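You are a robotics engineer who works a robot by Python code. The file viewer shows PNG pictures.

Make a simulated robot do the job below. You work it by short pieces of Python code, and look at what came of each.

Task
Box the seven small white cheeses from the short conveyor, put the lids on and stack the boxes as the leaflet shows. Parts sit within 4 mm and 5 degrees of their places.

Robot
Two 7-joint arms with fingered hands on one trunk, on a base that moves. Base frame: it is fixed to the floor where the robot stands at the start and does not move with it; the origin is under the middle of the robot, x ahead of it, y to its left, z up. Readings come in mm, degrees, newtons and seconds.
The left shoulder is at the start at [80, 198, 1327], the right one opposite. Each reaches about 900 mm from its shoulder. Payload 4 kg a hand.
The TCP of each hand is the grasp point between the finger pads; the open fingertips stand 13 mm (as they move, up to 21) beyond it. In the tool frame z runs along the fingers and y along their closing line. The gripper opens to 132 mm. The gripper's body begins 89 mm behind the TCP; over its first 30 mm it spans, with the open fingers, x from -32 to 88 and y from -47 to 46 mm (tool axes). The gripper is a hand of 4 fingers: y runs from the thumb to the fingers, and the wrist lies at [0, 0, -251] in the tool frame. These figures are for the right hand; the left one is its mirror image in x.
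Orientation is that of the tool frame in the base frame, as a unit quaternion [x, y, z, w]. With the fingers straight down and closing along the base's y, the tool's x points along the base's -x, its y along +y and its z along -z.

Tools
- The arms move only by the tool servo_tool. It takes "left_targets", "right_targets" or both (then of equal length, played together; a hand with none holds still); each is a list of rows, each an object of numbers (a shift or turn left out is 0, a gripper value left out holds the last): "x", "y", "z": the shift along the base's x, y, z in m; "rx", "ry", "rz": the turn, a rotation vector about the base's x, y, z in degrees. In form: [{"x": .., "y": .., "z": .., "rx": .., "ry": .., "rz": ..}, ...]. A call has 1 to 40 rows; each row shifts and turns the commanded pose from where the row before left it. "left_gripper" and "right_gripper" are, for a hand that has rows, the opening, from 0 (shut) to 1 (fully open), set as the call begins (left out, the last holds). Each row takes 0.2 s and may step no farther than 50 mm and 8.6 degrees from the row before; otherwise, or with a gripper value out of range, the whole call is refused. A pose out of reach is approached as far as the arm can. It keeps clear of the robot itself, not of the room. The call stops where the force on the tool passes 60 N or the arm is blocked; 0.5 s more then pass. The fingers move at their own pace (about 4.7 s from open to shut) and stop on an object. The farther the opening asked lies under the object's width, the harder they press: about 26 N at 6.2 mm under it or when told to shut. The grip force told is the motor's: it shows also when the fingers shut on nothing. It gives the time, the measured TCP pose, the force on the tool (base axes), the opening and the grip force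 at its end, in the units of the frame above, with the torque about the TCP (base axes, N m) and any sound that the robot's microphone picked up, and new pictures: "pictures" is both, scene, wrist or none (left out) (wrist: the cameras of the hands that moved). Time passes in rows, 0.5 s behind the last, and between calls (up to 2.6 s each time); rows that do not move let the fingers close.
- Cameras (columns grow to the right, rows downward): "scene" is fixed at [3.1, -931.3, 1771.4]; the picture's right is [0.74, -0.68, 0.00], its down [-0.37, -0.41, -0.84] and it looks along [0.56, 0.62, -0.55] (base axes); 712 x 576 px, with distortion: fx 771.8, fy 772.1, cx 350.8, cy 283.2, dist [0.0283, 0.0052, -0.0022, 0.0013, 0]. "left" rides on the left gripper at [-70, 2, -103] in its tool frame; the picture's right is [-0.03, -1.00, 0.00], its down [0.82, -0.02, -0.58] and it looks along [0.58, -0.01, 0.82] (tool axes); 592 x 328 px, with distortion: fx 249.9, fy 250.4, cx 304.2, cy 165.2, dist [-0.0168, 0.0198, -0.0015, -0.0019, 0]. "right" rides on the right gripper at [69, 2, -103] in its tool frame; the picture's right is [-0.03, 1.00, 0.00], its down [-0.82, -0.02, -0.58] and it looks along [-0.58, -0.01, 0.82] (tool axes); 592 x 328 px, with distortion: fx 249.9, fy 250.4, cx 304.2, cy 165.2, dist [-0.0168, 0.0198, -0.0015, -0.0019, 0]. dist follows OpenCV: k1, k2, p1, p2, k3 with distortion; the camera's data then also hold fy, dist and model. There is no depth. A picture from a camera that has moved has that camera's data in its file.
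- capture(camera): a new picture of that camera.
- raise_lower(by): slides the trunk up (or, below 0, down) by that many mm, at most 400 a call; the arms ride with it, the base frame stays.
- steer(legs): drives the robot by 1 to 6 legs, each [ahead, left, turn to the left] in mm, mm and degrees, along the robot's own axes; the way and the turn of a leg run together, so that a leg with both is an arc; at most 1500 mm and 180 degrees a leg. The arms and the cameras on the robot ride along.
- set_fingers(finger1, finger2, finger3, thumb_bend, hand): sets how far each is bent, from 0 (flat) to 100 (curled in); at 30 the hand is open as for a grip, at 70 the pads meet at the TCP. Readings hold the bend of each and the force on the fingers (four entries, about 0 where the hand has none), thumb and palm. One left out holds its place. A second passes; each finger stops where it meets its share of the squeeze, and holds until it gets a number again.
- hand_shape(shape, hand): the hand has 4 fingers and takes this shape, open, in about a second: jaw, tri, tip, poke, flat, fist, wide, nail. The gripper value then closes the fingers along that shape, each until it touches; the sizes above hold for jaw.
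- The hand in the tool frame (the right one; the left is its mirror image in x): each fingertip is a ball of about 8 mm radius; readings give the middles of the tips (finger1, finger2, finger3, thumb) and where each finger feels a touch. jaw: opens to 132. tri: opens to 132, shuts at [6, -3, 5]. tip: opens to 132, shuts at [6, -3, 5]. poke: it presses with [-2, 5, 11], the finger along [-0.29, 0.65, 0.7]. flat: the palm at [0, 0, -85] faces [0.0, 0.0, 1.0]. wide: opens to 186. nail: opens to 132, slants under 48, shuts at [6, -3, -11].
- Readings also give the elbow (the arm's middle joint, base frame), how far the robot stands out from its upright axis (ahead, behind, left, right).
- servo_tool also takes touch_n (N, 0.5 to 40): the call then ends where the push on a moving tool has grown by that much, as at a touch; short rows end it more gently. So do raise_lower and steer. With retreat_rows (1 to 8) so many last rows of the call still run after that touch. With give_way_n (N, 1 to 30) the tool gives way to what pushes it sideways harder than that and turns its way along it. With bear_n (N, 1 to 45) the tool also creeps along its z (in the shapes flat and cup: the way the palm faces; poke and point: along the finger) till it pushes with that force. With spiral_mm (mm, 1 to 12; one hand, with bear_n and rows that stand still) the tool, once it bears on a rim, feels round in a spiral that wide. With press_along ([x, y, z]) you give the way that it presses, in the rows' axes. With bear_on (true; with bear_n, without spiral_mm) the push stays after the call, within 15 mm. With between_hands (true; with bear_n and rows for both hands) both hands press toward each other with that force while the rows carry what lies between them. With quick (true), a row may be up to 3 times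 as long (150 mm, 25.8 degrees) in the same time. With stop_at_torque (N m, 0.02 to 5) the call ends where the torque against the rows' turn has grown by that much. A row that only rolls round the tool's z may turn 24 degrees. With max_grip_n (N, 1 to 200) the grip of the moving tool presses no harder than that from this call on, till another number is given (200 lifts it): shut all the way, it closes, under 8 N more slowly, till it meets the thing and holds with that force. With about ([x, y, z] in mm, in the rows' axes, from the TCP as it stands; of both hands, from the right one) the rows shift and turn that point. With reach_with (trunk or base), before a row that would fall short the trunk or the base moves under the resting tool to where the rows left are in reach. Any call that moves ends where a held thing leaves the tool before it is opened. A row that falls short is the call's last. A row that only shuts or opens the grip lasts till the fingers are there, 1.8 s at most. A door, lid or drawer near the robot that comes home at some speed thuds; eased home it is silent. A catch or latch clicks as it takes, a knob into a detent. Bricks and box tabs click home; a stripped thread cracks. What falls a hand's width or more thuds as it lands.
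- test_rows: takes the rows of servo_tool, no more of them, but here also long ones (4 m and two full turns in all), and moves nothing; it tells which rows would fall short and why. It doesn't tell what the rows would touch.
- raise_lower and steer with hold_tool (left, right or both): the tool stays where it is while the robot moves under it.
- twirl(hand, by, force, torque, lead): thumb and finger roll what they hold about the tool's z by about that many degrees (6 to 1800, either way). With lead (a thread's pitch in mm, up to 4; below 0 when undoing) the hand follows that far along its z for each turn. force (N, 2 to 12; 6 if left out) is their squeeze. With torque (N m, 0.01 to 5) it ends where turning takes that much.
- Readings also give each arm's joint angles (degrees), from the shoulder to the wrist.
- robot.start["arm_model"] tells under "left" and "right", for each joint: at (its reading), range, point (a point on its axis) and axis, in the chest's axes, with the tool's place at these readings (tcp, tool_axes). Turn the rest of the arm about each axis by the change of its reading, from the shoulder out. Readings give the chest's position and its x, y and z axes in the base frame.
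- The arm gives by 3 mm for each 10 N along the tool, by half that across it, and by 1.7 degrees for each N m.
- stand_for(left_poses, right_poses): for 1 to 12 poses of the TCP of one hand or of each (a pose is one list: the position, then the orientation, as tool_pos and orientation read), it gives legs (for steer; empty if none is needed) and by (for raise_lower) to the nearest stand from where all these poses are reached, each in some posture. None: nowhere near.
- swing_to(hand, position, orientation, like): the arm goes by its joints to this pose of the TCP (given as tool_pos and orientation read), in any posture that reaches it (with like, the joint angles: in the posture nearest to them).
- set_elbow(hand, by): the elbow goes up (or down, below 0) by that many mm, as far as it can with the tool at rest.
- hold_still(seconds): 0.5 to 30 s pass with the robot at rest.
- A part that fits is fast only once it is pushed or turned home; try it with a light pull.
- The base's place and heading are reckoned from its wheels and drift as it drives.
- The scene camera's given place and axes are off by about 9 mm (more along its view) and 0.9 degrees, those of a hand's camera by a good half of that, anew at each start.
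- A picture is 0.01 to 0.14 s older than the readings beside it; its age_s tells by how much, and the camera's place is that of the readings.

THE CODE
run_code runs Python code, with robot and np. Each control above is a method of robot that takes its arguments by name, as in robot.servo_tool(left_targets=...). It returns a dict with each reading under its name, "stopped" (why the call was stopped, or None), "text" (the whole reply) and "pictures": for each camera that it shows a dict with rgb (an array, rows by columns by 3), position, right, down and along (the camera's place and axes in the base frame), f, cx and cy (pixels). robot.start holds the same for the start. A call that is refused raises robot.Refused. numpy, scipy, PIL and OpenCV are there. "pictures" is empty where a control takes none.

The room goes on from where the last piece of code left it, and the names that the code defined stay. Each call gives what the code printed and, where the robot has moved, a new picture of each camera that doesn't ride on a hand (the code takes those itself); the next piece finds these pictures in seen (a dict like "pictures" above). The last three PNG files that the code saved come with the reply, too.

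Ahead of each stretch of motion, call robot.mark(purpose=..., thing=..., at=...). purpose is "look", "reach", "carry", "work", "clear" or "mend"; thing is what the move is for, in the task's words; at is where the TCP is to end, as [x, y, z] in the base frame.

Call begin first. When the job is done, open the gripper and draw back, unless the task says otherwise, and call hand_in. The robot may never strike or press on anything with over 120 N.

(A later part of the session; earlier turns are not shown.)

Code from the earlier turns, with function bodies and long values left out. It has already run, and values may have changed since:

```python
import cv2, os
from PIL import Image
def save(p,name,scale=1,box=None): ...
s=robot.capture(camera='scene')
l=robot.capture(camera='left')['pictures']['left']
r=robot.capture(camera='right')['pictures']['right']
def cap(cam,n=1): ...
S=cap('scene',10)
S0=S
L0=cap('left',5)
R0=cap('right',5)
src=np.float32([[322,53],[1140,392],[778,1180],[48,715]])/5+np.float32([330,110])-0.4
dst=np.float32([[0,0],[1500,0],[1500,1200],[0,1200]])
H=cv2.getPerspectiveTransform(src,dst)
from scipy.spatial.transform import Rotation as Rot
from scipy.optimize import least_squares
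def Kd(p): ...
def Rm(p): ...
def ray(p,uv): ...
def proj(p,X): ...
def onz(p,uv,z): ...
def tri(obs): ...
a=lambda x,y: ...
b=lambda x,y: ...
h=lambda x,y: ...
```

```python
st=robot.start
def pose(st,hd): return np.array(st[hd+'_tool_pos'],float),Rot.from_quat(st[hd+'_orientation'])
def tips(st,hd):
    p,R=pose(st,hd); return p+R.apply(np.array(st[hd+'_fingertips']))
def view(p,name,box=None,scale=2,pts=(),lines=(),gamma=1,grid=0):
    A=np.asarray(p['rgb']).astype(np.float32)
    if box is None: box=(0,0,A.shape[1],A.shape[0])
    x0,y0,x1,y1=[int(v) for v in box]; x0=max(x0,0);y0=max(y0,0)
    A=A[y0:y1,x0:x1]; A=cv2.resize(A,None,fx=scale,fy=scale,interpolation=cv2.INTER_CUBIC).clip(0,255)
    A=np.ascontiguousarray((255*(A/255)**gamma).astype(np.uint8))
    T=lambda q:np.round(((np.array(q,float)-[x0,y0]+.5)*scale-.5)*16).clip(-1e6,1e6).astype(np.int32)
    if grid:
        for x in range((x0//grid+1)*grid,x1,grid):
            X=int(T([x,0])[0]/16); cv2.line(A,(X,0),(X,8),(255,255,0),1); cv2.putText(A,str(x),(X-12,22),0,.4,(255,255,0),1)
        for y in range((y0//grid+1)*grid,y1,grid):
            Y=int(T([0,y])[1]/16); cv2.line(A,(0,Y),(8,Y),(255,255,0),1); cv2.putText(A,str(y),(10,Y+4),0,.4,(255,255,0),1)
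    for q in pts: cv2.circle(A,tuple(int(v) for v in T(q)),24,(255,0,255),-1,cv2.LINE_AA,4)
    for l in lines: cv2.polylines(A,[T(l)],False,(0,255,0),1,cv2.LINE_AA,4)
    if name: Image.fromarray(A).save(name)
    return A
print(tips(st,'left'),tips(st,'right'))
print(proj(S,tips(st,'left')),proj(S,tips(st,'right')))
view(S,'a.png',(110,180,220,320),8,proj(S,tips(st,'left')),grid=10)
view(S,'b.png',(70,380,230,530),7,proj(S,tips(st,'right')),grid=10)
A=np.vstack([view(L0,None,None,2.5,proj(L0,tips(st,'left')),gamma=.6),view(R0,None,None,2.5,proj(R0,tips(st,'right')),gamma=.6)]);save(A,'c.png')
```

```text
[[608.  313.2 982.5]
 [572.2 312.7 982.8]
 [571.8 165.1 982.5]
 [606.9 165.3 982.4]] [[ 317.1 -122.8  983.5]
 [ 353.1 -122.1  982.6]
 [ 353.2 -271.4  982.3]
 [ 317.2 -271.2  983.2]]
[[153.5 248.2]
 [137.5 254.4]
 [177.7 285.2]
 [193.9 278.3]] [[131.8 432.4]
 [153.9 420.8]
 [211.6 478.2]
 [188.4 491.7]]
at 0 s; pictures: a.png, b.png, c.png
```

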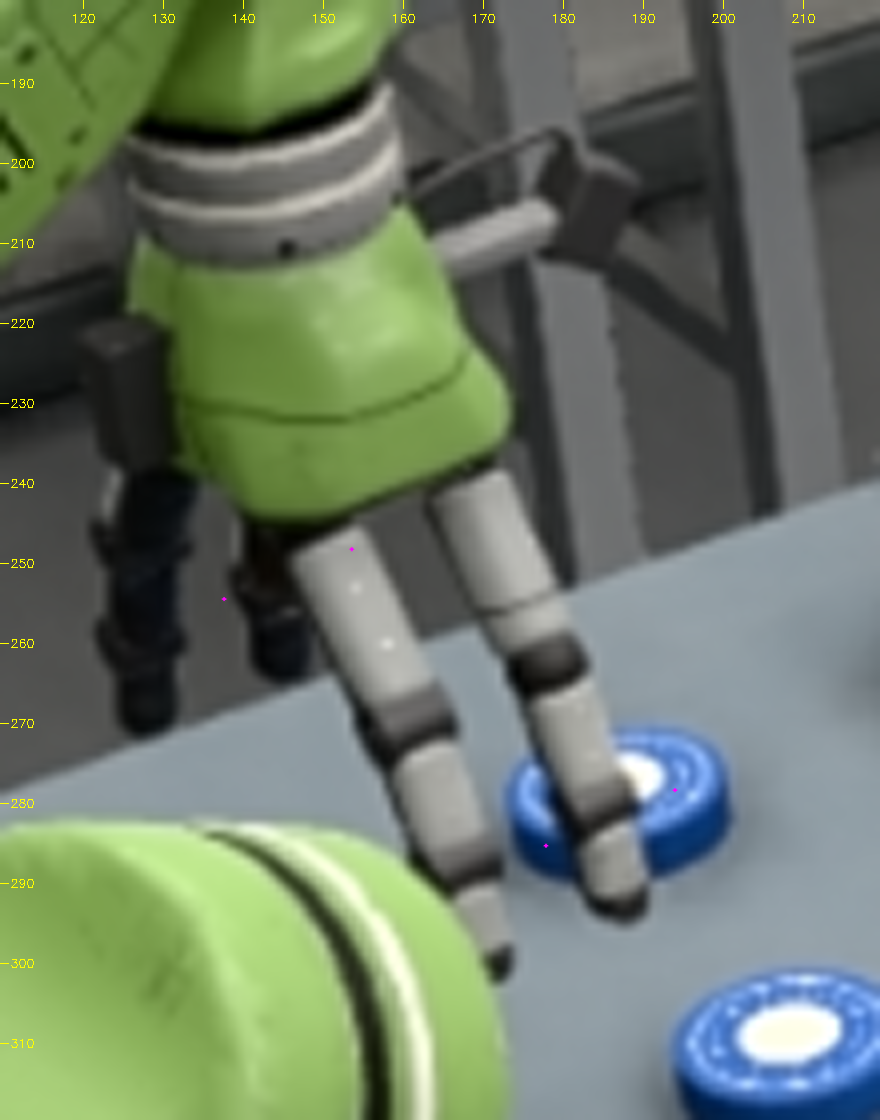

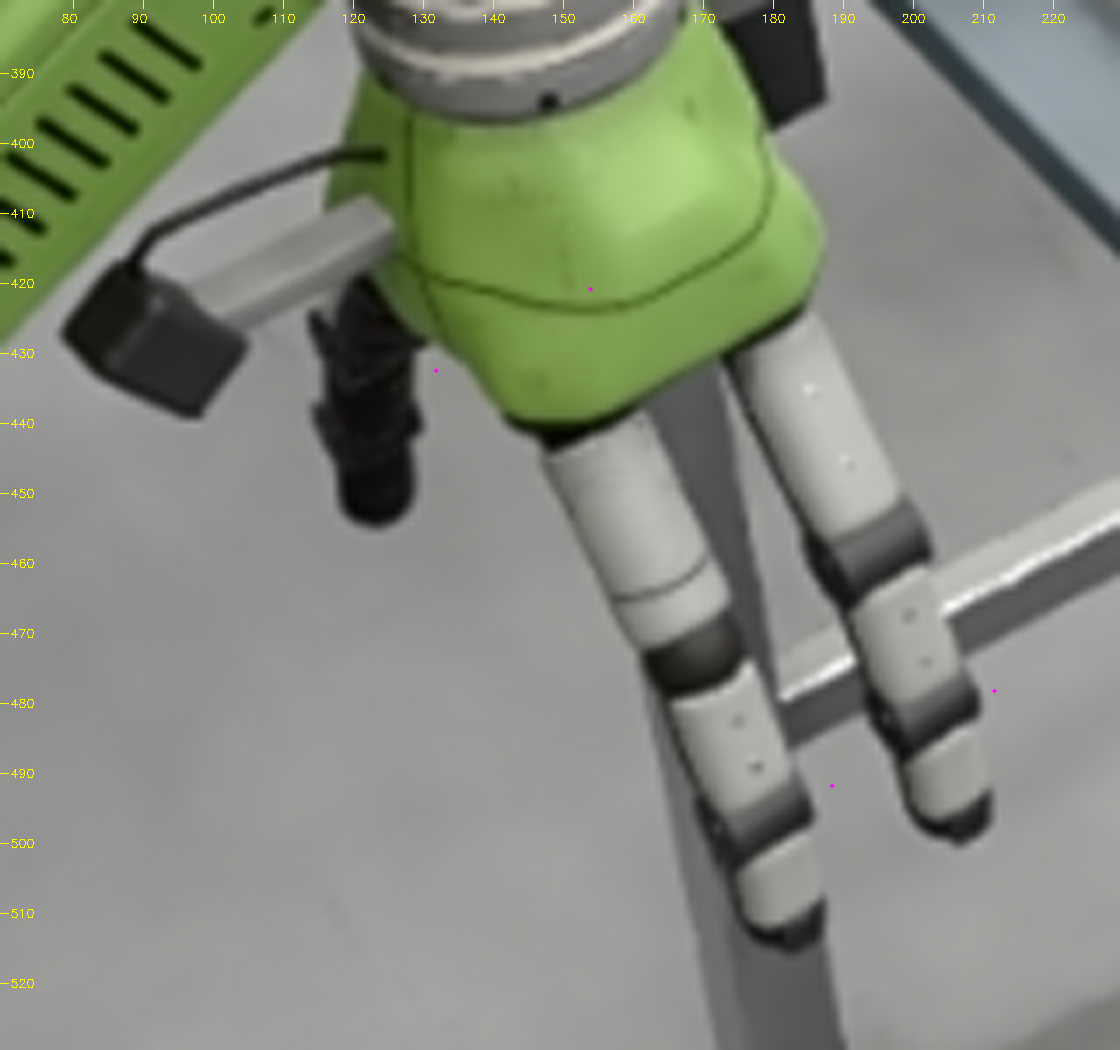

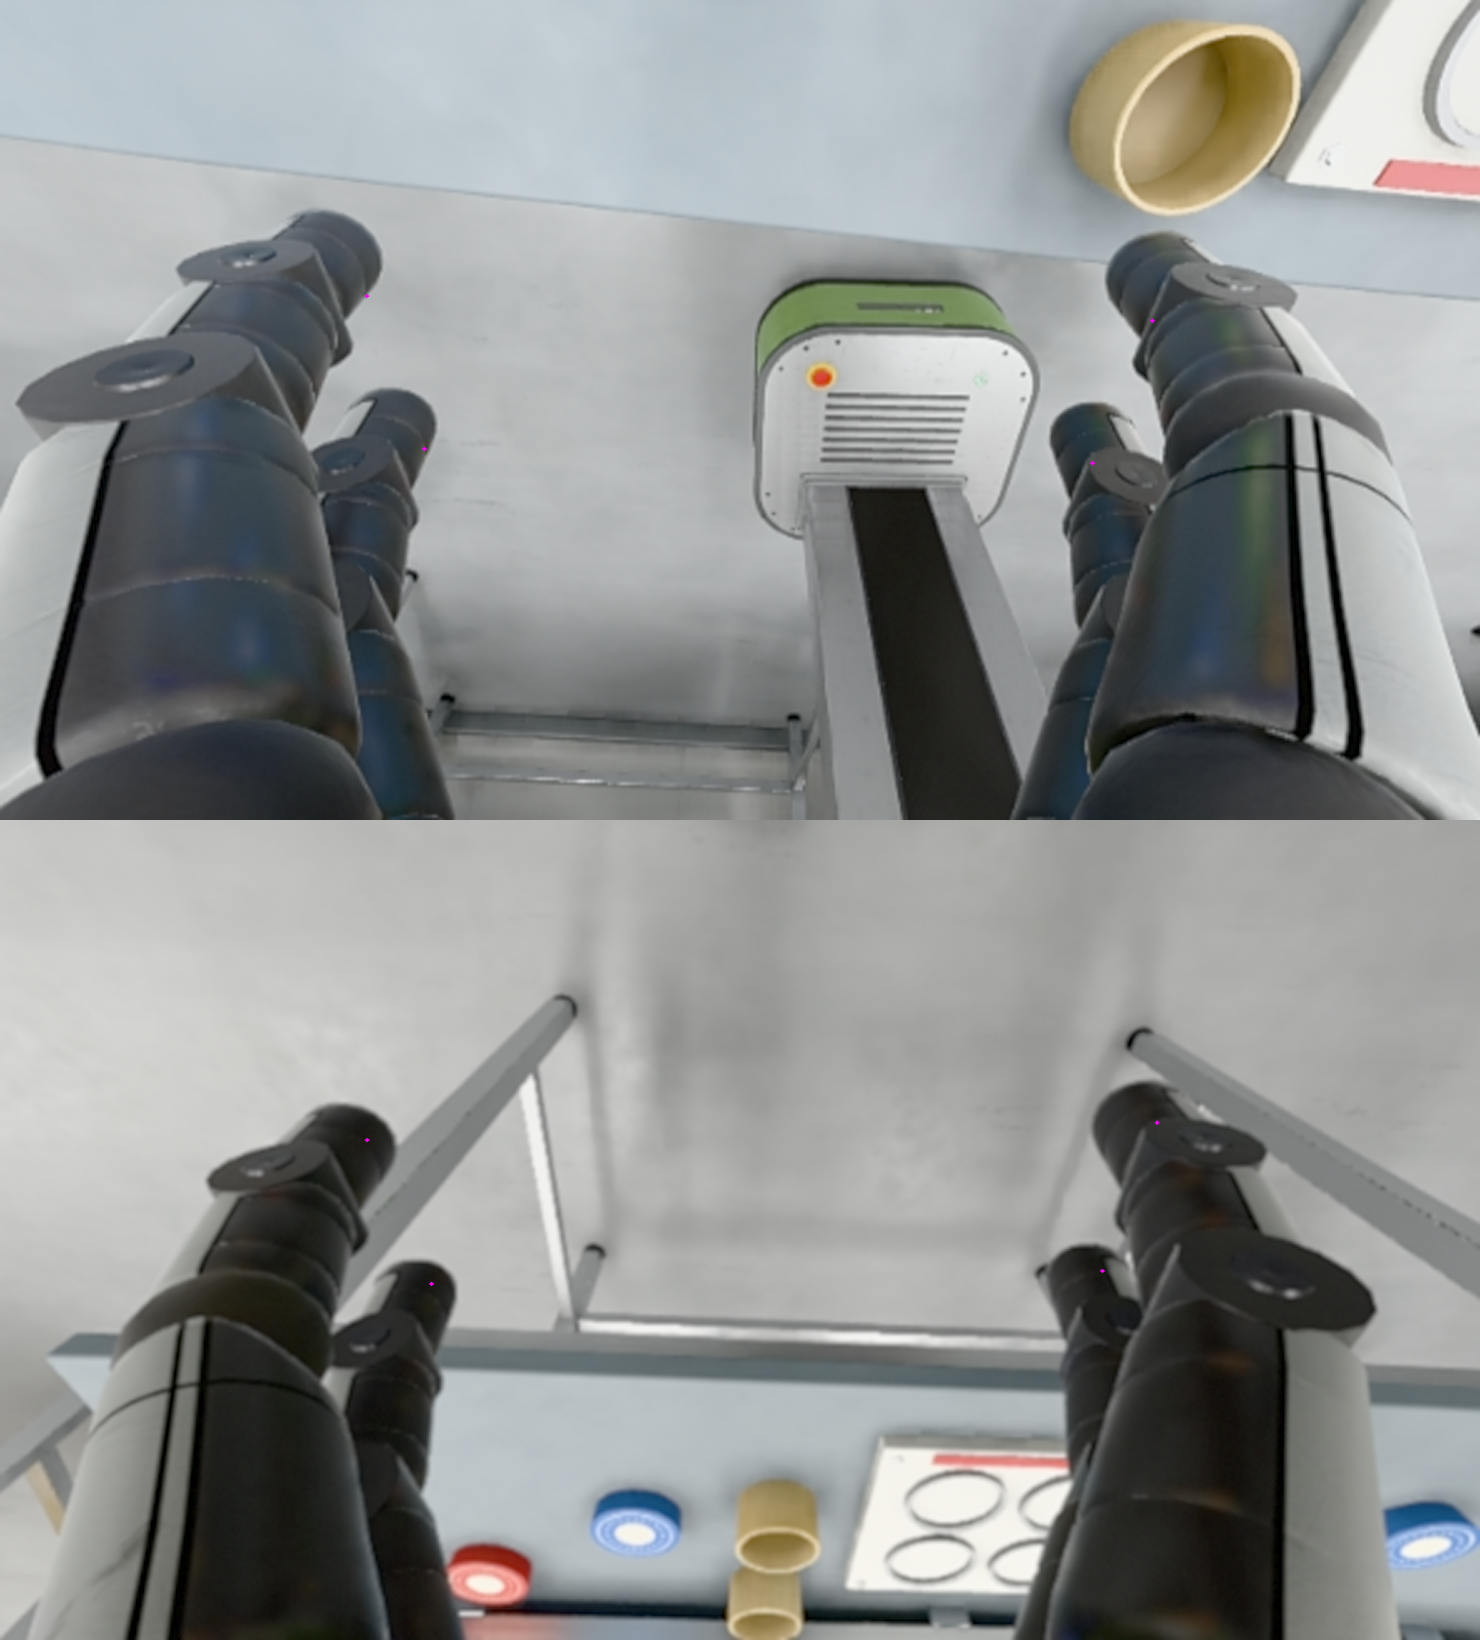

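```python
from scipy.ndimage import map_coordinates, gaussian_filter
# ---- bundle adjustment framework
P={}; PRI={}
def par(n,v,s=None):
    P[n]=np.atleast_1d(np.array(v,float)).copy()
    if s is not None: PRI[n]=(P[n].copy(),np.broadcast_to(np.array(s,float),P[n].shape).copy())
    elif n in PRI: del PRI[n]
par('scene',np.zeros(6),[8,8,12,.9,.9,.9]);par('left',np.zeros(6),[5,5,6,.6,.6,.6]);par('right',np.zeros(6),[5,5,6,.6,.6,.6])
S0['cam']='scene';L0['cam']='left';R0['cam']='right'
def cor(p,P=P):
    c=P[p['cam']]
    if 'M' not in p: p['M']=Rm(p)
    M=p['M']; pos=p['position']+c[:3]@M
    M2=Rot.from_rotvec(np.radians(c[3:])).as_matrix()@M
    if p.get('base'):   # picture taken before the drive: map old frame -> working frame
        d=P[p['base']]; Rz=Rot.from_rotvec([0,0,np.radians(d[2])]).as_matrix()
        pos=Rz@(pos-[700,0,0])+[700+d[0],d[1],0]; M2=M2@Rz.T
    q=dict(p); q.update(position=pos,right=M2[0],down=M2[1],along=M2[2],M=M2); return q
_Rm=Rm
def Rm(p): return p['M'] if 'M' in p else _Rm(p)
OBS={}  # name -> (deps, fn(P)->residuals)
def solve(free=None,use=None,verbose=True,loss='soft_l1'):
    obs={k:v for k,v in OBS.items() if use is None or k in use}
    if free is None: free=sorted({d for dp,_ in obs.values() for d in dp})
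    obs={k:v for k,v in obs.items() if set(v[0])&set(free)}
    idx={};n=0
    for f in free: idx[f]=slice(n,n+len(P[f]));n+=len(P[f])
    fs=[(set(v[0]),v[1]) for v in obs.values()]+[({f},(lambda P,f=f:(P[f]-PRI[f][0])/PRI[f][1])) for f in free if f in PRI]
    def put(x):
        for f in free: P[f]=x[idx[f]].copy()
    def fun(x): put(x); return np.concatenate([np.ravel(g(P)) for _,g in fs])
    def jac(x):
        put(x); rows=[]
        for dp,g in fs:
            r0=np.ravel(g(P)); J=np.zeros((len(r0),n))
            for f in dp:
                if f not in idx: continue
                for i in range(len(P[f])):
                    P[f][i]+=1e-3; J[:,idx[f].start+i]=(np.ravel(g(P))-r0)/1e-3; P[f][i]-=1e-3
            rows.append(J)
        return np.vstack(rows)
    x0=np.concatenate([P[f] for f in free])
    r=least_squares(fun,x0,jac,loss=loss,f_scale=1.5,max_nfev=30,ftol=1e-6); put(r.x)
    sd=np.sqrt(np.diag(np.linalg.pinv(r.jac.T@r.jac)))
    if verbose:
        with np.printoptions(precision=2):
            for f in free:
                if verbose is True or f in verbose: print(f,P[f],'+-',sd[idx[f]])
    return {k:round(float(np.sqrt(np.mean(np.ravel(v[1](P))**2))),2) for k,v in obs.items()}
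def cdeps(p): return [p['cam']]+([p['base']] if p.get('base') else [])
def ptobs(name,p,deps,Xf,uv,s=.5):
    OBS[name]=(cdeps(p)+list(deps),lambda P:(proj(cor(p,P),Xf(P))-np.array(uv))/s)
par('b0',[0,0,0],[.01,.01,.001])
for p in (S0,L0,R0): p['base']='b0'
par('zt',845,30);par('hb',36,10);par('hl',15,5);par('hp',10,5);par('zc',940,40)
NOM={'right':np.array([[18,74,5],[-18,74,5],[-18,-74,5],[18,-74,5.]])}
NOM['left']=NOM['right']*[-1,1,1]
def ntips(st,hd):
    p,R=pose(st,hd); return p+R.apply(NOM[hd])
TL,TR=ntips(st,'left'),ntips(st,'right')
k=lambda x,y:((x+.5)/2.5-.5,(y+.5)/2.5-.5)
ptobs('S_tl',S0,[],lambda P:TL,[(144.6,261.3),(128,267.6),(170,298.2),(186.7,290.9)],.5)
ptobs('S_tr',S0,[],lambda P:TR[[0,2,3]],[(123.2,449.3),(205.4,493.8),(181.5,508.9)],.5)
ptobs('L_t',L0,[],lambda P:TL,[k(331,260),k(397,426),k(1088,439),k(1156,280)],1.5)
ptobs('R_t',R0,[],lambda P:TR,[k(1143,310),k(1083,462),k(417,477),k(346,332)],1.5)
HT={'box':'hb','lid':'hl','scr':'hp','rin':'hp'}
def top(n,P=P):
    if n[:3]=='che': return np.r_[P[n],P['zc']]
    return np.r_[P[n],P['zt']+P[HT[n[:3]]]+(3 if n[:3]=='rin' else 0)]
sp={'boxA':a(266,624),'boxB':a(515,459),'boxC':b(142,532),'boxD':b(336,429),'boxE':b(908,443),'boxF':b(1056,277),'boxG':a(819,136),
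'lidB1':a(149,349),'lidB2':a(235,477),'lidB3':b(321,668),'lidB4':b(1192,465),'lidG1':a(389,539),'lidG2':a(703,251),'lidR':b(653,743),
'scrNL':a(325,729),'scrNR':a(520,913),'scrFR':a(797,771),'scrFL':a(594,604),
'rinNL':a(446,738),'rinNR':a(538,822),'rinFR':a(673,753),'rinFL':a(580,674),
'che1':a(522,222),'che2':a(641,306),'che3':a(782,407),'che4':b(292,120),'che5':b(474,248),'che6':b(682,374),'che7':b(874,512)}
for n,uv in sp.items():
    par(n,[0,0]); par(n,onz(S0,uv,top(n)[2])[:2])
    ptobs('S_'+n,S0,[n,'zt','zc',*set(HT.values())],lambda P,n=n:top(n,P),uv,.4)
r6=lambda x,y:(170+(x+.5)/6-.5,230+(y+.5)/6-.5)
l6=lambda x,y:(410+(x+.5)/6-.5,(y+.5)/6-.5)
for n,uv in {'lidB3':r6(505,333),'lidR':r6(143,455),'boxC':r6(846,374),'rinNR':r6(1272,252),'rinFR':r6(1212,396),'scrNR':r6(1137,155),'scrFR':r6(1045,456),'lidB2':k(1421,1547-820)}.items():
    ptobs('R_'+n,R0,[n,'zt',*set(HT.values())],lambda P,n=n:top(n,P),uv,.6)
for n,uv in {'scrNL':l6(732,372),'boxA':l6(428,297)}.items():
    ptobs('L_'+n,L0,[n,'zt',*set(HT.values())],lambda P,n=n:top(n,P),uv,1)
print(solve())
```

```text
b0 [-0. -0.  0.] +- [0.01 0.01 0.  ]
boxA [617.45 102.54] +- [0.89 1.01]
boxB [788.25 128.65] +- [1.81 1.84]
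boxC [ 653.4  -191.57] +- [1.77 1.15]
boxD [ 758.81 -200.84] +- [2.36 1.55]
boxE [ 929.23 -378.45] +- [4.03 2.01]
boxF [1074.37 -355.76] +- [5.07 2.33]
boxG [1136.45  271.87] +- [3.44 3.29]
che1 [884.71 237.36] +- [42.42 56.68]
che2 [873.74 126.54] +- [41.9  51.28]
che3 [861.03   6.49] +- [41.29 45.43]
che4 [855.32 -75.52] +- [41.02 41.44]
che5 [ 842.78 -202.55] +- [40.44 35.26]
che6 [ 840.38 -321.9 ] +- [40.35 29.45]
che7 [ 827.94 -428.39] +- [39.77 24.28]
hb [32.36] +- [3.46]
hl [14.84] +- [3.41]
hp [11.35] +- [3.41]
left [ 2.55  5.67  4.94  0.06 -0.19 -0.08] +- [1.33 1.12 0.6  0.48 0.42 0.25]
lidB1 [727.27 374.16] +- [1.69 2.85]
lidB2 [691.48 237.37] +- [1.7 2.6]
lidB3 [ 663.76 -286.51] +- [1.87 1.29]
lidB4 [1023.49 -461.06] +- [4.73 2.21]
lidG1 [713.96 137.91] +- [1.55 2.06]
lidG2 [1015.26  241.18] +- [2.63 2.7 ]
lidR [ 728.48 -405.58] +- [2.46 1.66]
right [ 3.9  -3.06  1.21  0.32  0.13 -0.14] +- [0.71 0.67 0.67 0.21 0.17 0.13]
rinFL [713.18 -11.78] +- [1.75 1.59]
rinFR [706.19 -85.75] +- [1.85 1.32]
rinNL [639.08  -5.49] +- [1.44 1.51]
rinNR [632.24 -79.87] +- [1.51 1.2 ]
scene [ 4.53  1.99 16.23 -0.8  -0.25 -1.04] +- [3.52 5.04 5.21 0.2  0.15 0.22]
scrFL [755.53  28.82] +- [1.87 1.71]
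scrFR [ 740.93 -131.39] +- [2.12 1.36]
scrNL [605.05  41.41] +- [1.04 1.27]
scrNR [ 591.73 -118.12] +- [1.4  1.15]
zc [939.56] +- [40.]
zt [851.87] +- [3.58]
{'S_tl': 0.52, 'S_tr': 0.6, 'L_t': 0.3, 'R_t': 0.57, 'S_boxA': 0.27, 'S_boxB': 0.02, 'S_boxC': 0.47, 'S_boxD': 0.02, 'S_boxE': 0.03, 'S_boxF': 0.04, 'S_boxG': 0.06, 'S_lidB1': 0.01, 'S_lidB2': 1.13, 'S_lidB3': 0.14, 'S_lidB4': 0.03, 'S_lidG1': 0.01, 'S_lidG2': 0.04, 'S_lidR': 0.16, 'S_scrNL': 0.1, 'S_scrNR': 0.51, 'S_scrFR': 0.36, 'S_scrFL': 0.03, 'S_rinNL': 0.02, 'S_rinNR': 0.32, 'S_rinFR': 0.19, 'S_rinFL': 0.03, 'S_che1': 0.01, 'S_che2': 0.0, 'S_che3': 0.0, 'S_che4': 0.0, 'S_che5': 0.01, 'S_che6': 0.01, 'S_che7': 0.01, 'R_lidB3': 0.36, 'R_lidR': 0.31, 'R_boxC': 0.62, 'R_rinNR': 0.81, 'R_rinFR': 0.57, 'R_scrNR': 0.55, 'R_scrFR': 1.43, 'R_lidB2': 0.63, 'L_scrNL': 0.11, 'L_boxA': 0.19}
at 0 s; pictures: none, as the robot has not moved
```

```python
Sc=cor(S0); zt=P['zt'][0]
def topview(p,z,name,xr=(500,1250),yr=(-750,650),s=1.0):
    xs=np.arange(xr[1],xr[0],-1/s); ys=np.arange(yr[1],yr[0],-1/s)
    Y,X=np.meshgrid(ys,xs); uv=proj(p,np.c_[X.ravel(),Y.ravel(),np.full(X.size,z)]).reshape(*X.shape,2).astype(np.float32)
    A=cv2.remap(np.float32(p['rgb']),uv[...,0],uv[...,1],cv2.INTER_CUBIC).clip(0,255).astype(np.uint8)
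    for x in range(int(xr[0]//100+1)*100,int(xr[1]),100):
        cv2.line(A,(0,int((xr[1]-x)*s)),(A.shape[1],int((xr[1]-x)*s)),(255,255,0),1); cv2.putText(A,str(x),(2,int((xr[1]-x)*s)-2),0,.45,(255,255,0))
    for y in range(int(yr[0]//100+1)*100,int(yr[1]),100):
        cv2.line(A,(int((yr[1]-y)*s),0),(int((yr[1]-y)*s),A.shape[0]),(255,255,0),1); cv2.putText(A,str(y),(int((yr[1]-y)*s)+2,12),0,.45,(255,255,0))
    save(A,name)
topview(Sc,zt,'a.png')
def height(p,foot,topuv,z0):
    F=onz(p,foot,z0); zs=np.arange(z0,z0+500,.5); e=np.linalg.norm(proj(p,np.c_[np.full_like(zs,F[0]),np.full_like(zs,F[1]),zs])-topuv,axis=1)
    return F,zs[e.argmin()],e.min()
print('conv foot',onz(Sc,b(812,775),zt),onz(Sc,b(210,308),zt),onz(Sc,a(385,340),zt))
print('tray',height(Sc,b(1020,232),b(1030,148),zt))
for z in (900,910,920,930,940):
    print(z,'conv near corner',onz(Sc,b(978,780),z),onz(Sc,a(285,188),z),'far',onz(Sc,b(1135,625),z),onz(Sc,a(455,140),z),'tray',onz(Sc,b(738,307),z),onz(Sc,b(1072,119),z),onz(Sc,a(715,263),z))
# leaflet as a rectangle
def f(x):
    o=x[:3]; u=np.array([np.sin(x[3]),-np.cos(x[3]),0]); n=np.array([np.cos(x[3]),np.sin(x[3]),0]); v=n*np.sin(x[4])+[0,0,np.cos(x[4])]
    C=np.array([o+v*x[6],o+v*x[6]+u*x[5],o+u*x[5],o]); f.C=C
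    return np.r_[(proj(Sc,C)-src).ravel(),(x[2]-925)/1]
r=least_squares(f,[980,150,925,-.08,.5,380,280]);print(r.x,np.degrees(r.x[3:5]),f.C,r.fun)
print('legs',onz(Sc,(183,541),0),onz(cor(R0),h(453,150),0),onz(cor(R0),h(911,177),0),onz(cor(R0),h(476,346),0))
print('base front',onz(cor(L0),h(715,225),100),onz(cor(L0),h(715,265),250),onz(cor(L0),h(706,386),250),onz(cor(L0),h(715,265),300),onz(cor(L0),h(706,386),300))
view(S0,'b.png',(120,330,420,576),4,grid=20)
```

```text
conv foot [ 772.1 -450.8  851.9] [806.1 -70.1 851.9] [839.1 311.3 851.9]
tray (array([1131.6, -302.1,  851.9]), np.float64(901.8708889390645), np.float64(0.8735426849821942))
900 conv near corner [ 774.3 -519.7  900. ] [853.9 419.7 900. ] far [ 886.6 -514.5  900. ] [959.7 397.4 900. ] tray [ 935.  -280.1  900. ] [1168.3 -299.6  900. ] [974.  183.3 900. ]
910 conv near corner [ 765.4 -524.4  910. ] [844.1 404.1 910. ] far [ 876.5 -519.3  910. ] [948.7 382.  910. ] tray [ 924.3 -287.6  910. ] [1154.9 -306.8  910. ] [962.8 170.4 910. ]
920 conv near corner [ 756.6 -529.1  920. ] [834.4 388.5 920. ] far [ 866.3 -524.1  920. ] [937.7 366.6 920. ] tray [ 913.6 -295.1  920. ] [1141.5 -314.1  920. ] [951.7 157.5 920. ]
930 conv near corner [ 747.8 -533.8  930. ] [824.6 372.9 930. ] far [ 856.2 -528.8  930. ] [926.8 351.3 930. ] tray [ 902.9 -302.5  930. ] [1128.1 -321.4  930. ] [940.5 144.6 930. ]
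940 conv near corner [ 739.  -538.5  940. ] [814.9 357.3 940. ] far [ 846.1 -533.6  940. ] [915.8 335.9 940. ] tray [ 892.2 -310.   940. ] [1114.7 -328.7  940. ] [929.4 131.8 940. ]
[970.1 141.9 925.   -0.1   0.5 423.  300.1] [-4.8 29.4] [[1117.   129.5 1186.5]
 [1081.2 -292.  1186.5]
 [ 934.4 -279.5  925. ]
 [ 970.1  141.9  925. ]] [-0.4 -0.3  0.4  0.3 -0.4 -0.3  0.4  0.3  0. ]
legs [638.3 454.9   0. ] [ 559.4 -531.8    0. ] [644.5 463.2   0. ] [1080.5 -578.8    0. ]
base front [230.6   0.4 100. ] [214.6  24.6 250. ] [-87.4  -0.7 250. ] [240.6  37.3 300. ] [-43.4  13.5 300. ]
at 0 s; pictures: a.png, b.png
```

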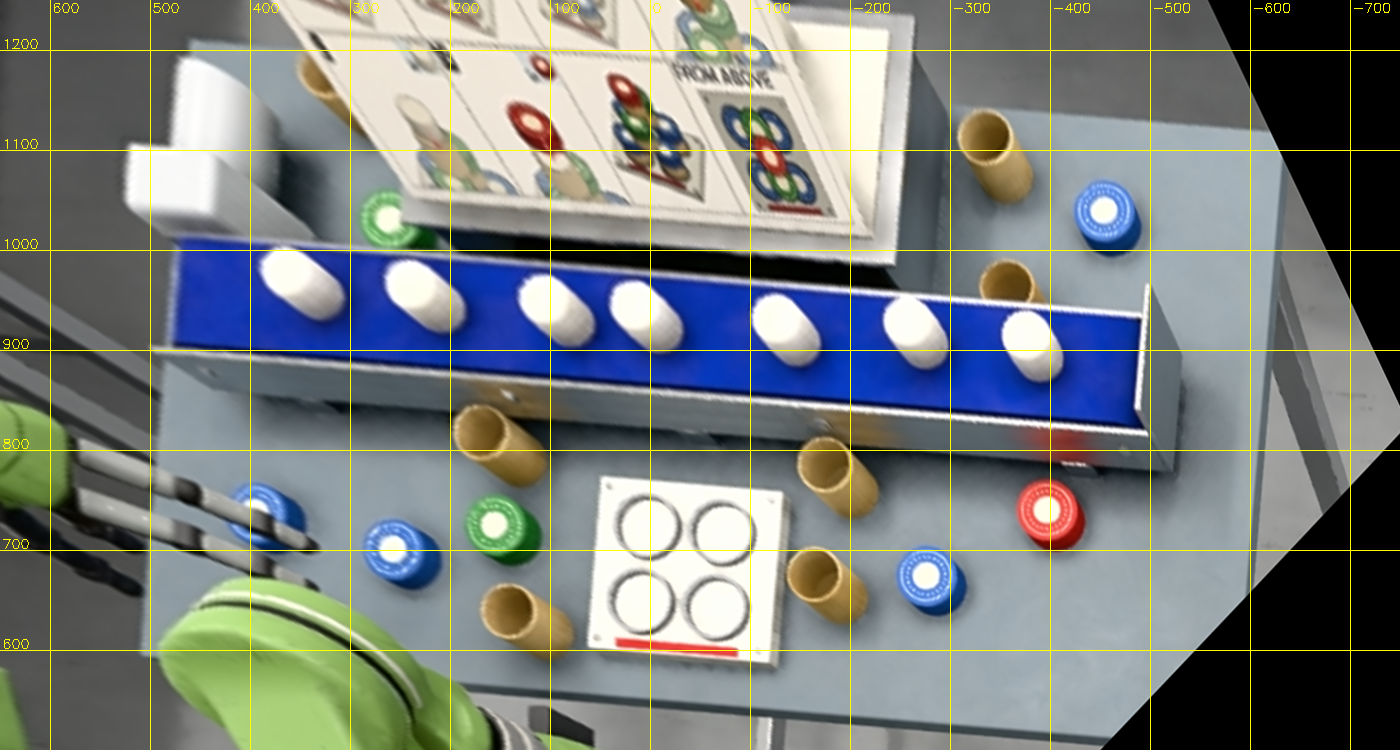

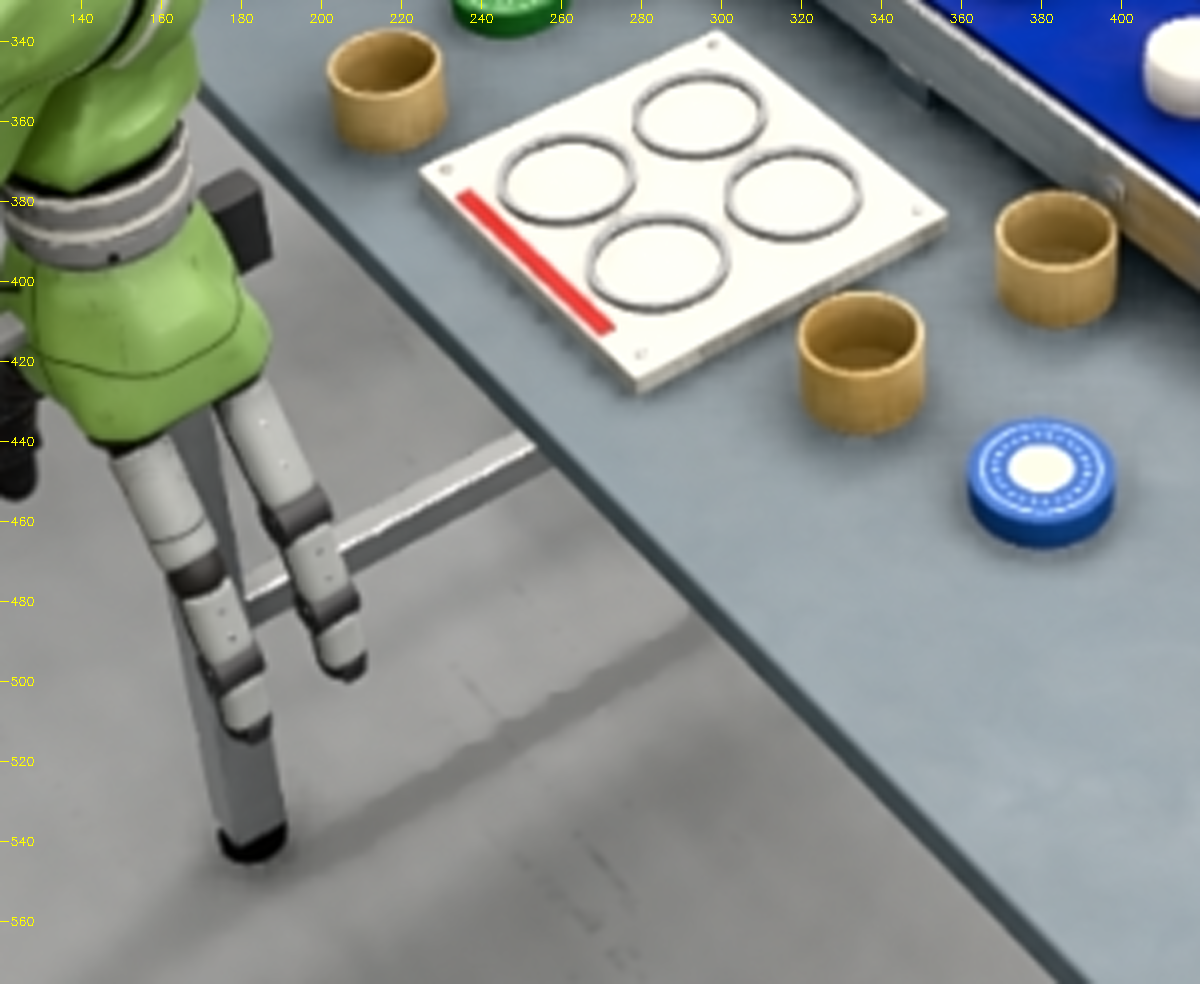

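```python
AM=robot.start['arm_model']
def fk(hd,q,allp=False):
    m=AM[hd]; R=np.eye(3); t=np.zeros(3); pts=[];axs=[]
    for i in range(7):
        p=np.array(m['point'][i]); ax=np.array(m['axis'][i]); pts.append(R@p+t); axs.append(R@ax)
        Ri=cv2.Rodrigues(ax/np.linalg.norm(ax)*np.radians(q[i]-m['at'][i]))[0]
        t=R@(p-Ri@p)+t; R=R@Ri
    X=R@np.array(m['tcp'])+t; T=R@np.array(m['tool_axes']).T
    return (X,T,np.array(pts),np.array(axs)) if allp else (X,T)
R_DOWN=Rot.from_quat([0,1,0,0])
def Ryaw(y): return Rot.from_euler('z',y,degrees=True)*R_DOWN
def ik(hd,X,R,q0):
    rg=np.array(AM[hd]['range']); Rt=R.as_matrix(); q0=np.clip(q0,rg[:,0]+.01,rg[:,1]-.01)
    def f(q):
        x,T=fk(hd,q); return np.r_[x-X,cv2.Rodrigues(T@Rt.T)[0].ravel()*300,(q-q0)*.002]
    def J(q):
        x,T,p,ax=fk(hd,q,True); return np.vstack([np.cross(ax,x-p).T*np.pi/180,ax.T*300*np.pi/180,np.eye(7)*.002])
    r=least_squares(f,q0,J,bounds=(rg[:,0],rg[:,1]),max_nfev=60); return r.x,np.linalg.norm(r.fun[:6])
for dz in (-250,-300,-340,-380,-420,-460,-500,-560):
    ok=[]
    for rr in list(range(60,320,10))+list(range(540,670,5)):
        q,e=ik('right',np.array([77.4+rr,-197.7,dz]),R_DOWN,np.array([0,-30,70,70,100,140,16.]) if rr<400 else np.array([0,50,10,20,110,120,16.]))
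        if e<.7: ok.append(rr)
    print(dz,ok[:1],ok[-1:],len(ok))
```

```text
-250 [540] [645] 22
-300 [540] [645] 22
-340 [250] [640] 26
-380 [90] [635] 43
-420 [70] [625] 43
-460 [60] [610] 41
-500 [60] [595] 38
-560 [60] [565] 32
at 0 s; pictures: none, as the robot has not moved
```

```python
ST=dict(robot.start)
def yaw_of(R):
    return (R*R_DOWN.inv()).as_euler('zyx',degrees=True)[0]
def testpath(hd,wps):
    p,R=pose(ST,hd); y=YAW[hd]; rows=[]
    for w in wps:
        d=(np.array(w[:3])-p)/1000; rows.append(dict(x=d[0],y=d[1],z=d[2],rz=w[3]-y)); p=np.array(w[:3]); y=w[3]
    return robot.test_rows(**{hd+'_targets':rows})
YAW={'left':0.,'right':0.}
def rel(xy,bx=445,by=0,th=-5):
    v=Rot.from_euler('z',-th,degrees=True).apply([xy[0]-bx,xy[1]-by,0]); return list(v[:2])
for n in ('rinNR','rinNL','rinFR'):
  for yw in (0,90):
    r=testpath('right',[rel(P[n])+[930,yw],rel(P[n])+[880,yw]]); print('R',n,np.array(rel(P[n])),yw,r['text'])
for n in ('rinNL','rinFL'):
  for yw in (-90,-180):
    r=testpath('left',[[450,200,950,yw],rel(P[n])+[930,yw],rel(P[n])+[880,yw]]); print('L',n,yw,r['text'])
print(testpath('left',[[617,102,940,-185],[617,102,870,-185],[639,-5,920,-185],[639,-5,880,-185]])['text'])
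print(testpath('right',[[653,-192,940,-5],[653,-192,870,-5],[632,-80,920,-5],[632,-80,880,-5]])['text'])
print(r.keys())
```

```text
R rinNR [193.5 -63.2] 0 every row is in reach
right fingertips at the last pose, as now bent (base frame): [[174.0, 10.0, 874.0], [210.0, 10.0, 874.0], [210.0, -138.0, 874.0], [174.0, -138.0, 874.0]]
R rinNR [193.5 -63.2] 90 every row is in reach
right fingertips at the last pose, as now bent (base frame): [[118.0, -82.0, 874.0], [118.0, -46.0, 874.0], [266.0, -46.0, 874.0], [266.0, -82.0, 874.0]]
R rinNL [193.8  11.4] 0 every row is in reach
right fingertips at the last pose, as now bent (base frame): [[174.0, 85.0, 874.0], [210.0, 85.0, 874.0], [210.0, -63.0, 874.0], [174.0, -63.0, 874.0]]
R rinNL [193.8  11.4] 90 every row is in reach
right fingertips at the last pose, as now bent (base frame): [[118.0, -7.0, 874.0], [118.0, 29.0, 874.0], [266.0, 29.0, 874.0], [266.0, -7.0, 874.0]]
R rinFR [267.7 -62.7] 0 every row is in reach
right fingertips at the last pose, as now bent (base frame): [[248.0, 11.0, 874.0], [284.0, 11.0, 874.0], [284.0, -137.0, 874.0], [248.0, -137.0, 874.0]]
R rinFR [267.7 -62.7] 90 every row is in reach
right fingertips at the last pose, as now bent (base frame): [[192.0, -81.0, 874.0], [192.0, -45.0, 874.0], [340.0, -45.0, 874.0], [340.0, -81.0, 874.0]]
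L rinNL -90 every row is in reach
left fingertips at the last pose, as now bent (base frame): [[266.0, -8.0, 875.0], [266.0, 28.0, 875.0], [118.0, 28.0, 875.0], [118.0, -8.0, 875.0]]
L rinNL -180 every row is in reach
left fingertips at the last pose, as now bent (base frame): [[174.0, -64.0, 875.0], [210.0, -64.0, 875.0], [210.0, 84.0, 875.0], [174.0, 84.0, 875.0]]
L rinFL -90 every row is in reach
left fingertips at the last pose, as now bent (base frame): [[341.0, -7.0, 875.0], [341.0, 29.0, 875.0], [193.0, 29.0, 875.0], [193.0, -7.0, 875.0]]
L rinFL -180 every row is in reach
left fingertips at the last pose, as now bent (base frame): [[249.0, -63.0, 875.0], [285.0, -63.0, 875.0], [285.0, 85.0, 875.0], [249.0, 85.0, 875.0]]
every row is in reach
left fingertips at the last pose, as now bent (base frame): [[613.0, -78.0, 875.0], [649.0, -81.0, 875.0], [662.0, 66.0, 875.0], [626.0, 69.0, 875.0]]
every row is in reach
right fingertips at the last pose, as now bent (base frame): [[619.0, -5.0, 874.0], [655.0, -8.0, 874.0], [642.0, -156.0, 874.0], [606.0, -153.0, 874.0]]
dict_keys(['stopped', 'text', 'every row is in reach', 'left fingertips at the last pose, as now bent (base frame)', 'pictures'])
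at 0 s; pictures: scene
```

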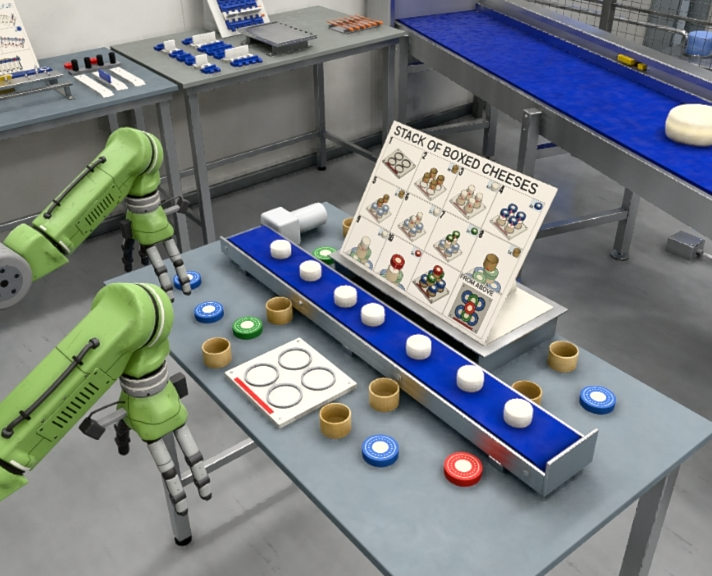

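```python
LOG=[]
def upd(r):
    for k_,v in r.items():
        if k_!='pictures': ST[k_]=v
    for hd in ('left','right'):
        y=yaw_of(pose(ST,hd)[1]); YAW[hd]+=(y-YAW[hd]+180)%360-180
    LOG.append(r); return r
def brief(hd,r=None):
    r=r or LOG[-1]; R=pose(ST,hd)[1]; z=R.apply([0,0,1])
    extra={k_:v for k_,v in r.items() if k_ not in robot.start}
    print(f"t={ST['clock']} {hd} pos",ST[hd+'_tool_pos'],'yaw %.1f tilt %.2f %.2f'%(YAW[hd],np.degrees(z[0]),np.degrees(z[1])),'F',ST[hd+'_force'],'T',ST[hd+'_torque'],'w',ST[hd+'_grip_width'],'gf',ST[hd+'_gripper_force'],'ff',ST[hd+'_finger forces'],'stop',r['stopped'],extra)
    print('    q',ST[hd+'_joint angles'],'chest',ST['chest position'],'tips',ST[hd+'_fingertips'])
def mkrows(hd,wps,yaw=None,v=42,acc=12,v0=8,v1=6,blend=35,yspan=(0,1),level=True,wr=8.0):
    p0,R0_=pose(ST,hd); W=[p0]+[np.array(w,float) for w in wps]
    pts=[W[0]]
    for i in range(1,len(W)-1):
        bl=blend[i-1] if np.ndim(blend) else blend
        d0=W[i]-W[i-1];d1=W[i+1]-W[i];l0=np.linalg.norm(d0);l1=np.linalg.norm(d1)
        A=W[i]-d0/l0*min(bl,l0*.5);B=W[i]+d1/l1*min(bl,l1*.5)
        for t in np.linspace(0,1,12): pts.append((1-t)**2*A+2*t*(1-t)*W[i]+t*t*B)
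    pts.append(W[-1]); pts=np.array(pts); s=np.r_[0,np.cumsum(np.linalg.norm(np.diff(pts,axis=0),axis=1))]; L=s[-1]
    y0=YAW[hd]; dy=0 if yaw is None else yaw-y0
    g=np.linspace(0,L,400); u=np.clip((g/L-yspan[0])/(yspan[1]-yspan[0]),0,1); yy=dy*(.5*u+.5*u*u*(3-2*u))
    vel=np.minimum(v,wr/np.maximum(np.abs(np.gradient(yy,g)),1e-6)); ds=g[1]
    vel[0]=min(vel[0],v0);vel[-1]=min(vel[-1],v1)
    for i in range(1,400): vel[i]=min(vel[i],np.sqrt(vel[i-1]**2+2*acc*ds))
    for i in range(398,-1,-1): vel[i]=min(vel[i],np.sqrt(vel[i+1]**2+2*acc*ds))
    T=np.r_[0,np.cumsum(ds/((vel[1:]+vel[:-1])/2))]; n=max(1,int(np.ceil(T[-1])))
    gs=np.interp(np.linspace(0,T[-1],n+1),T,g); X=np.c_[[np.interp(gs,s,pts[:,j]) for j in range(3)]].T; Y=y0+np.interp(gs,g,yy)
    tilt=(R0_*Ryaw(y0).inv()).as_rotvec()
    Rs=[Rot.from_rotvec(tilt*((1-i/n) if level else 1))*Ryaw(Y[i]) for i in range(n+1)]
    rows=[]
    for i in range(n):
        d=(X[i+1]-X[i])/1000; rv=(Rs[i+1]*Rs[i].inv()).as_rotvec(degrees=True)
        rows.append(dict(x=float(d[0]),y=float(d[1]),z=float(d[2]),rx=float(rv[0]),ry=float(rv[1]),rz=float(rv[2])))
    return rows
def go(hd,wps,yaw=None,w=None,pre=0,post=0,kw={},check=True,**k_):
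    rows=[dict(x=0.)]*pre+mkrows(hd,wps,yaw,**k_)+[dict(x=0.)]*post
    if check:
        t=robot.test_rows(**{hd+'_targets':rows})
        if 'every row is in reach' not in t['text']: raise RuntimeError(f'{len(rows)} rows: '+t['text'])
    args={hd+'_targets':rows}; args.update(kw)
    if w is not None: args[hd+'_gripper']=w/132
    r=upd(robot.servo_tool(**args)); print(len(rows),'rows',end=' '); brief(hd); return r
PIC={}; BASE=['b0']
def shot(cam,name,n=3):
    p=cap(cam,n); p['cam']=cam; p['base']=BASE[0] if cam!='scene' else 'b0'; p['st']=dict(ST); p['name']=name; PIC[name]=p; return p
for p,n in ((S0,'S0'),(L0,'L0'),(R0,'R0')): p['st']=dict(ST); p['name']=n; PIC[n]=p
def mark(pu,th,at): robot.mark(purpose=pu,thing=th,at=[round(float(v),1) for v in at])
c=P['boxC']
mark('reach','box',[*c,872])
go('right',[[c[0]-40,c[1],955],[*c,930]],yaw=-5,w=64,v=36)
p=shot('right','R1'); s1=shot('scene','S1')
view(p,'a.png',scale=2.5,pts=[proj(cor(p),top(n)) for n in sp]+list(proj(cor(p),tips(ST,'right'))))
```

```text
12 rows t=3.6 right pos [652.4, -193.5, 929.1] yaw -4.9 tilt 0.11 -0.00 F [-0.9, 0.0, 0.2] T [0.01, 0.03, 0.02] w 63.8 gf 0.1 ff [0.1, 0.0, 0.0, 0.0, 0.0, 0.1] stop None {"right joints allow a turn about the tool's z of": [120.0, -230.0]}
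    q [-0.4, 32.9, 36.6, 31.5, 135.8, 125.7, 51.0] chest [4.6, -0.7, 1325.0] tips [[17.5, 39.7, 4.6], [-18.9, 40.2, 4.9], [-18.0, -39.5, 4.5], [17.7, -41.9, 4.6]]
at 4 s; pictures: scene, a.png
```

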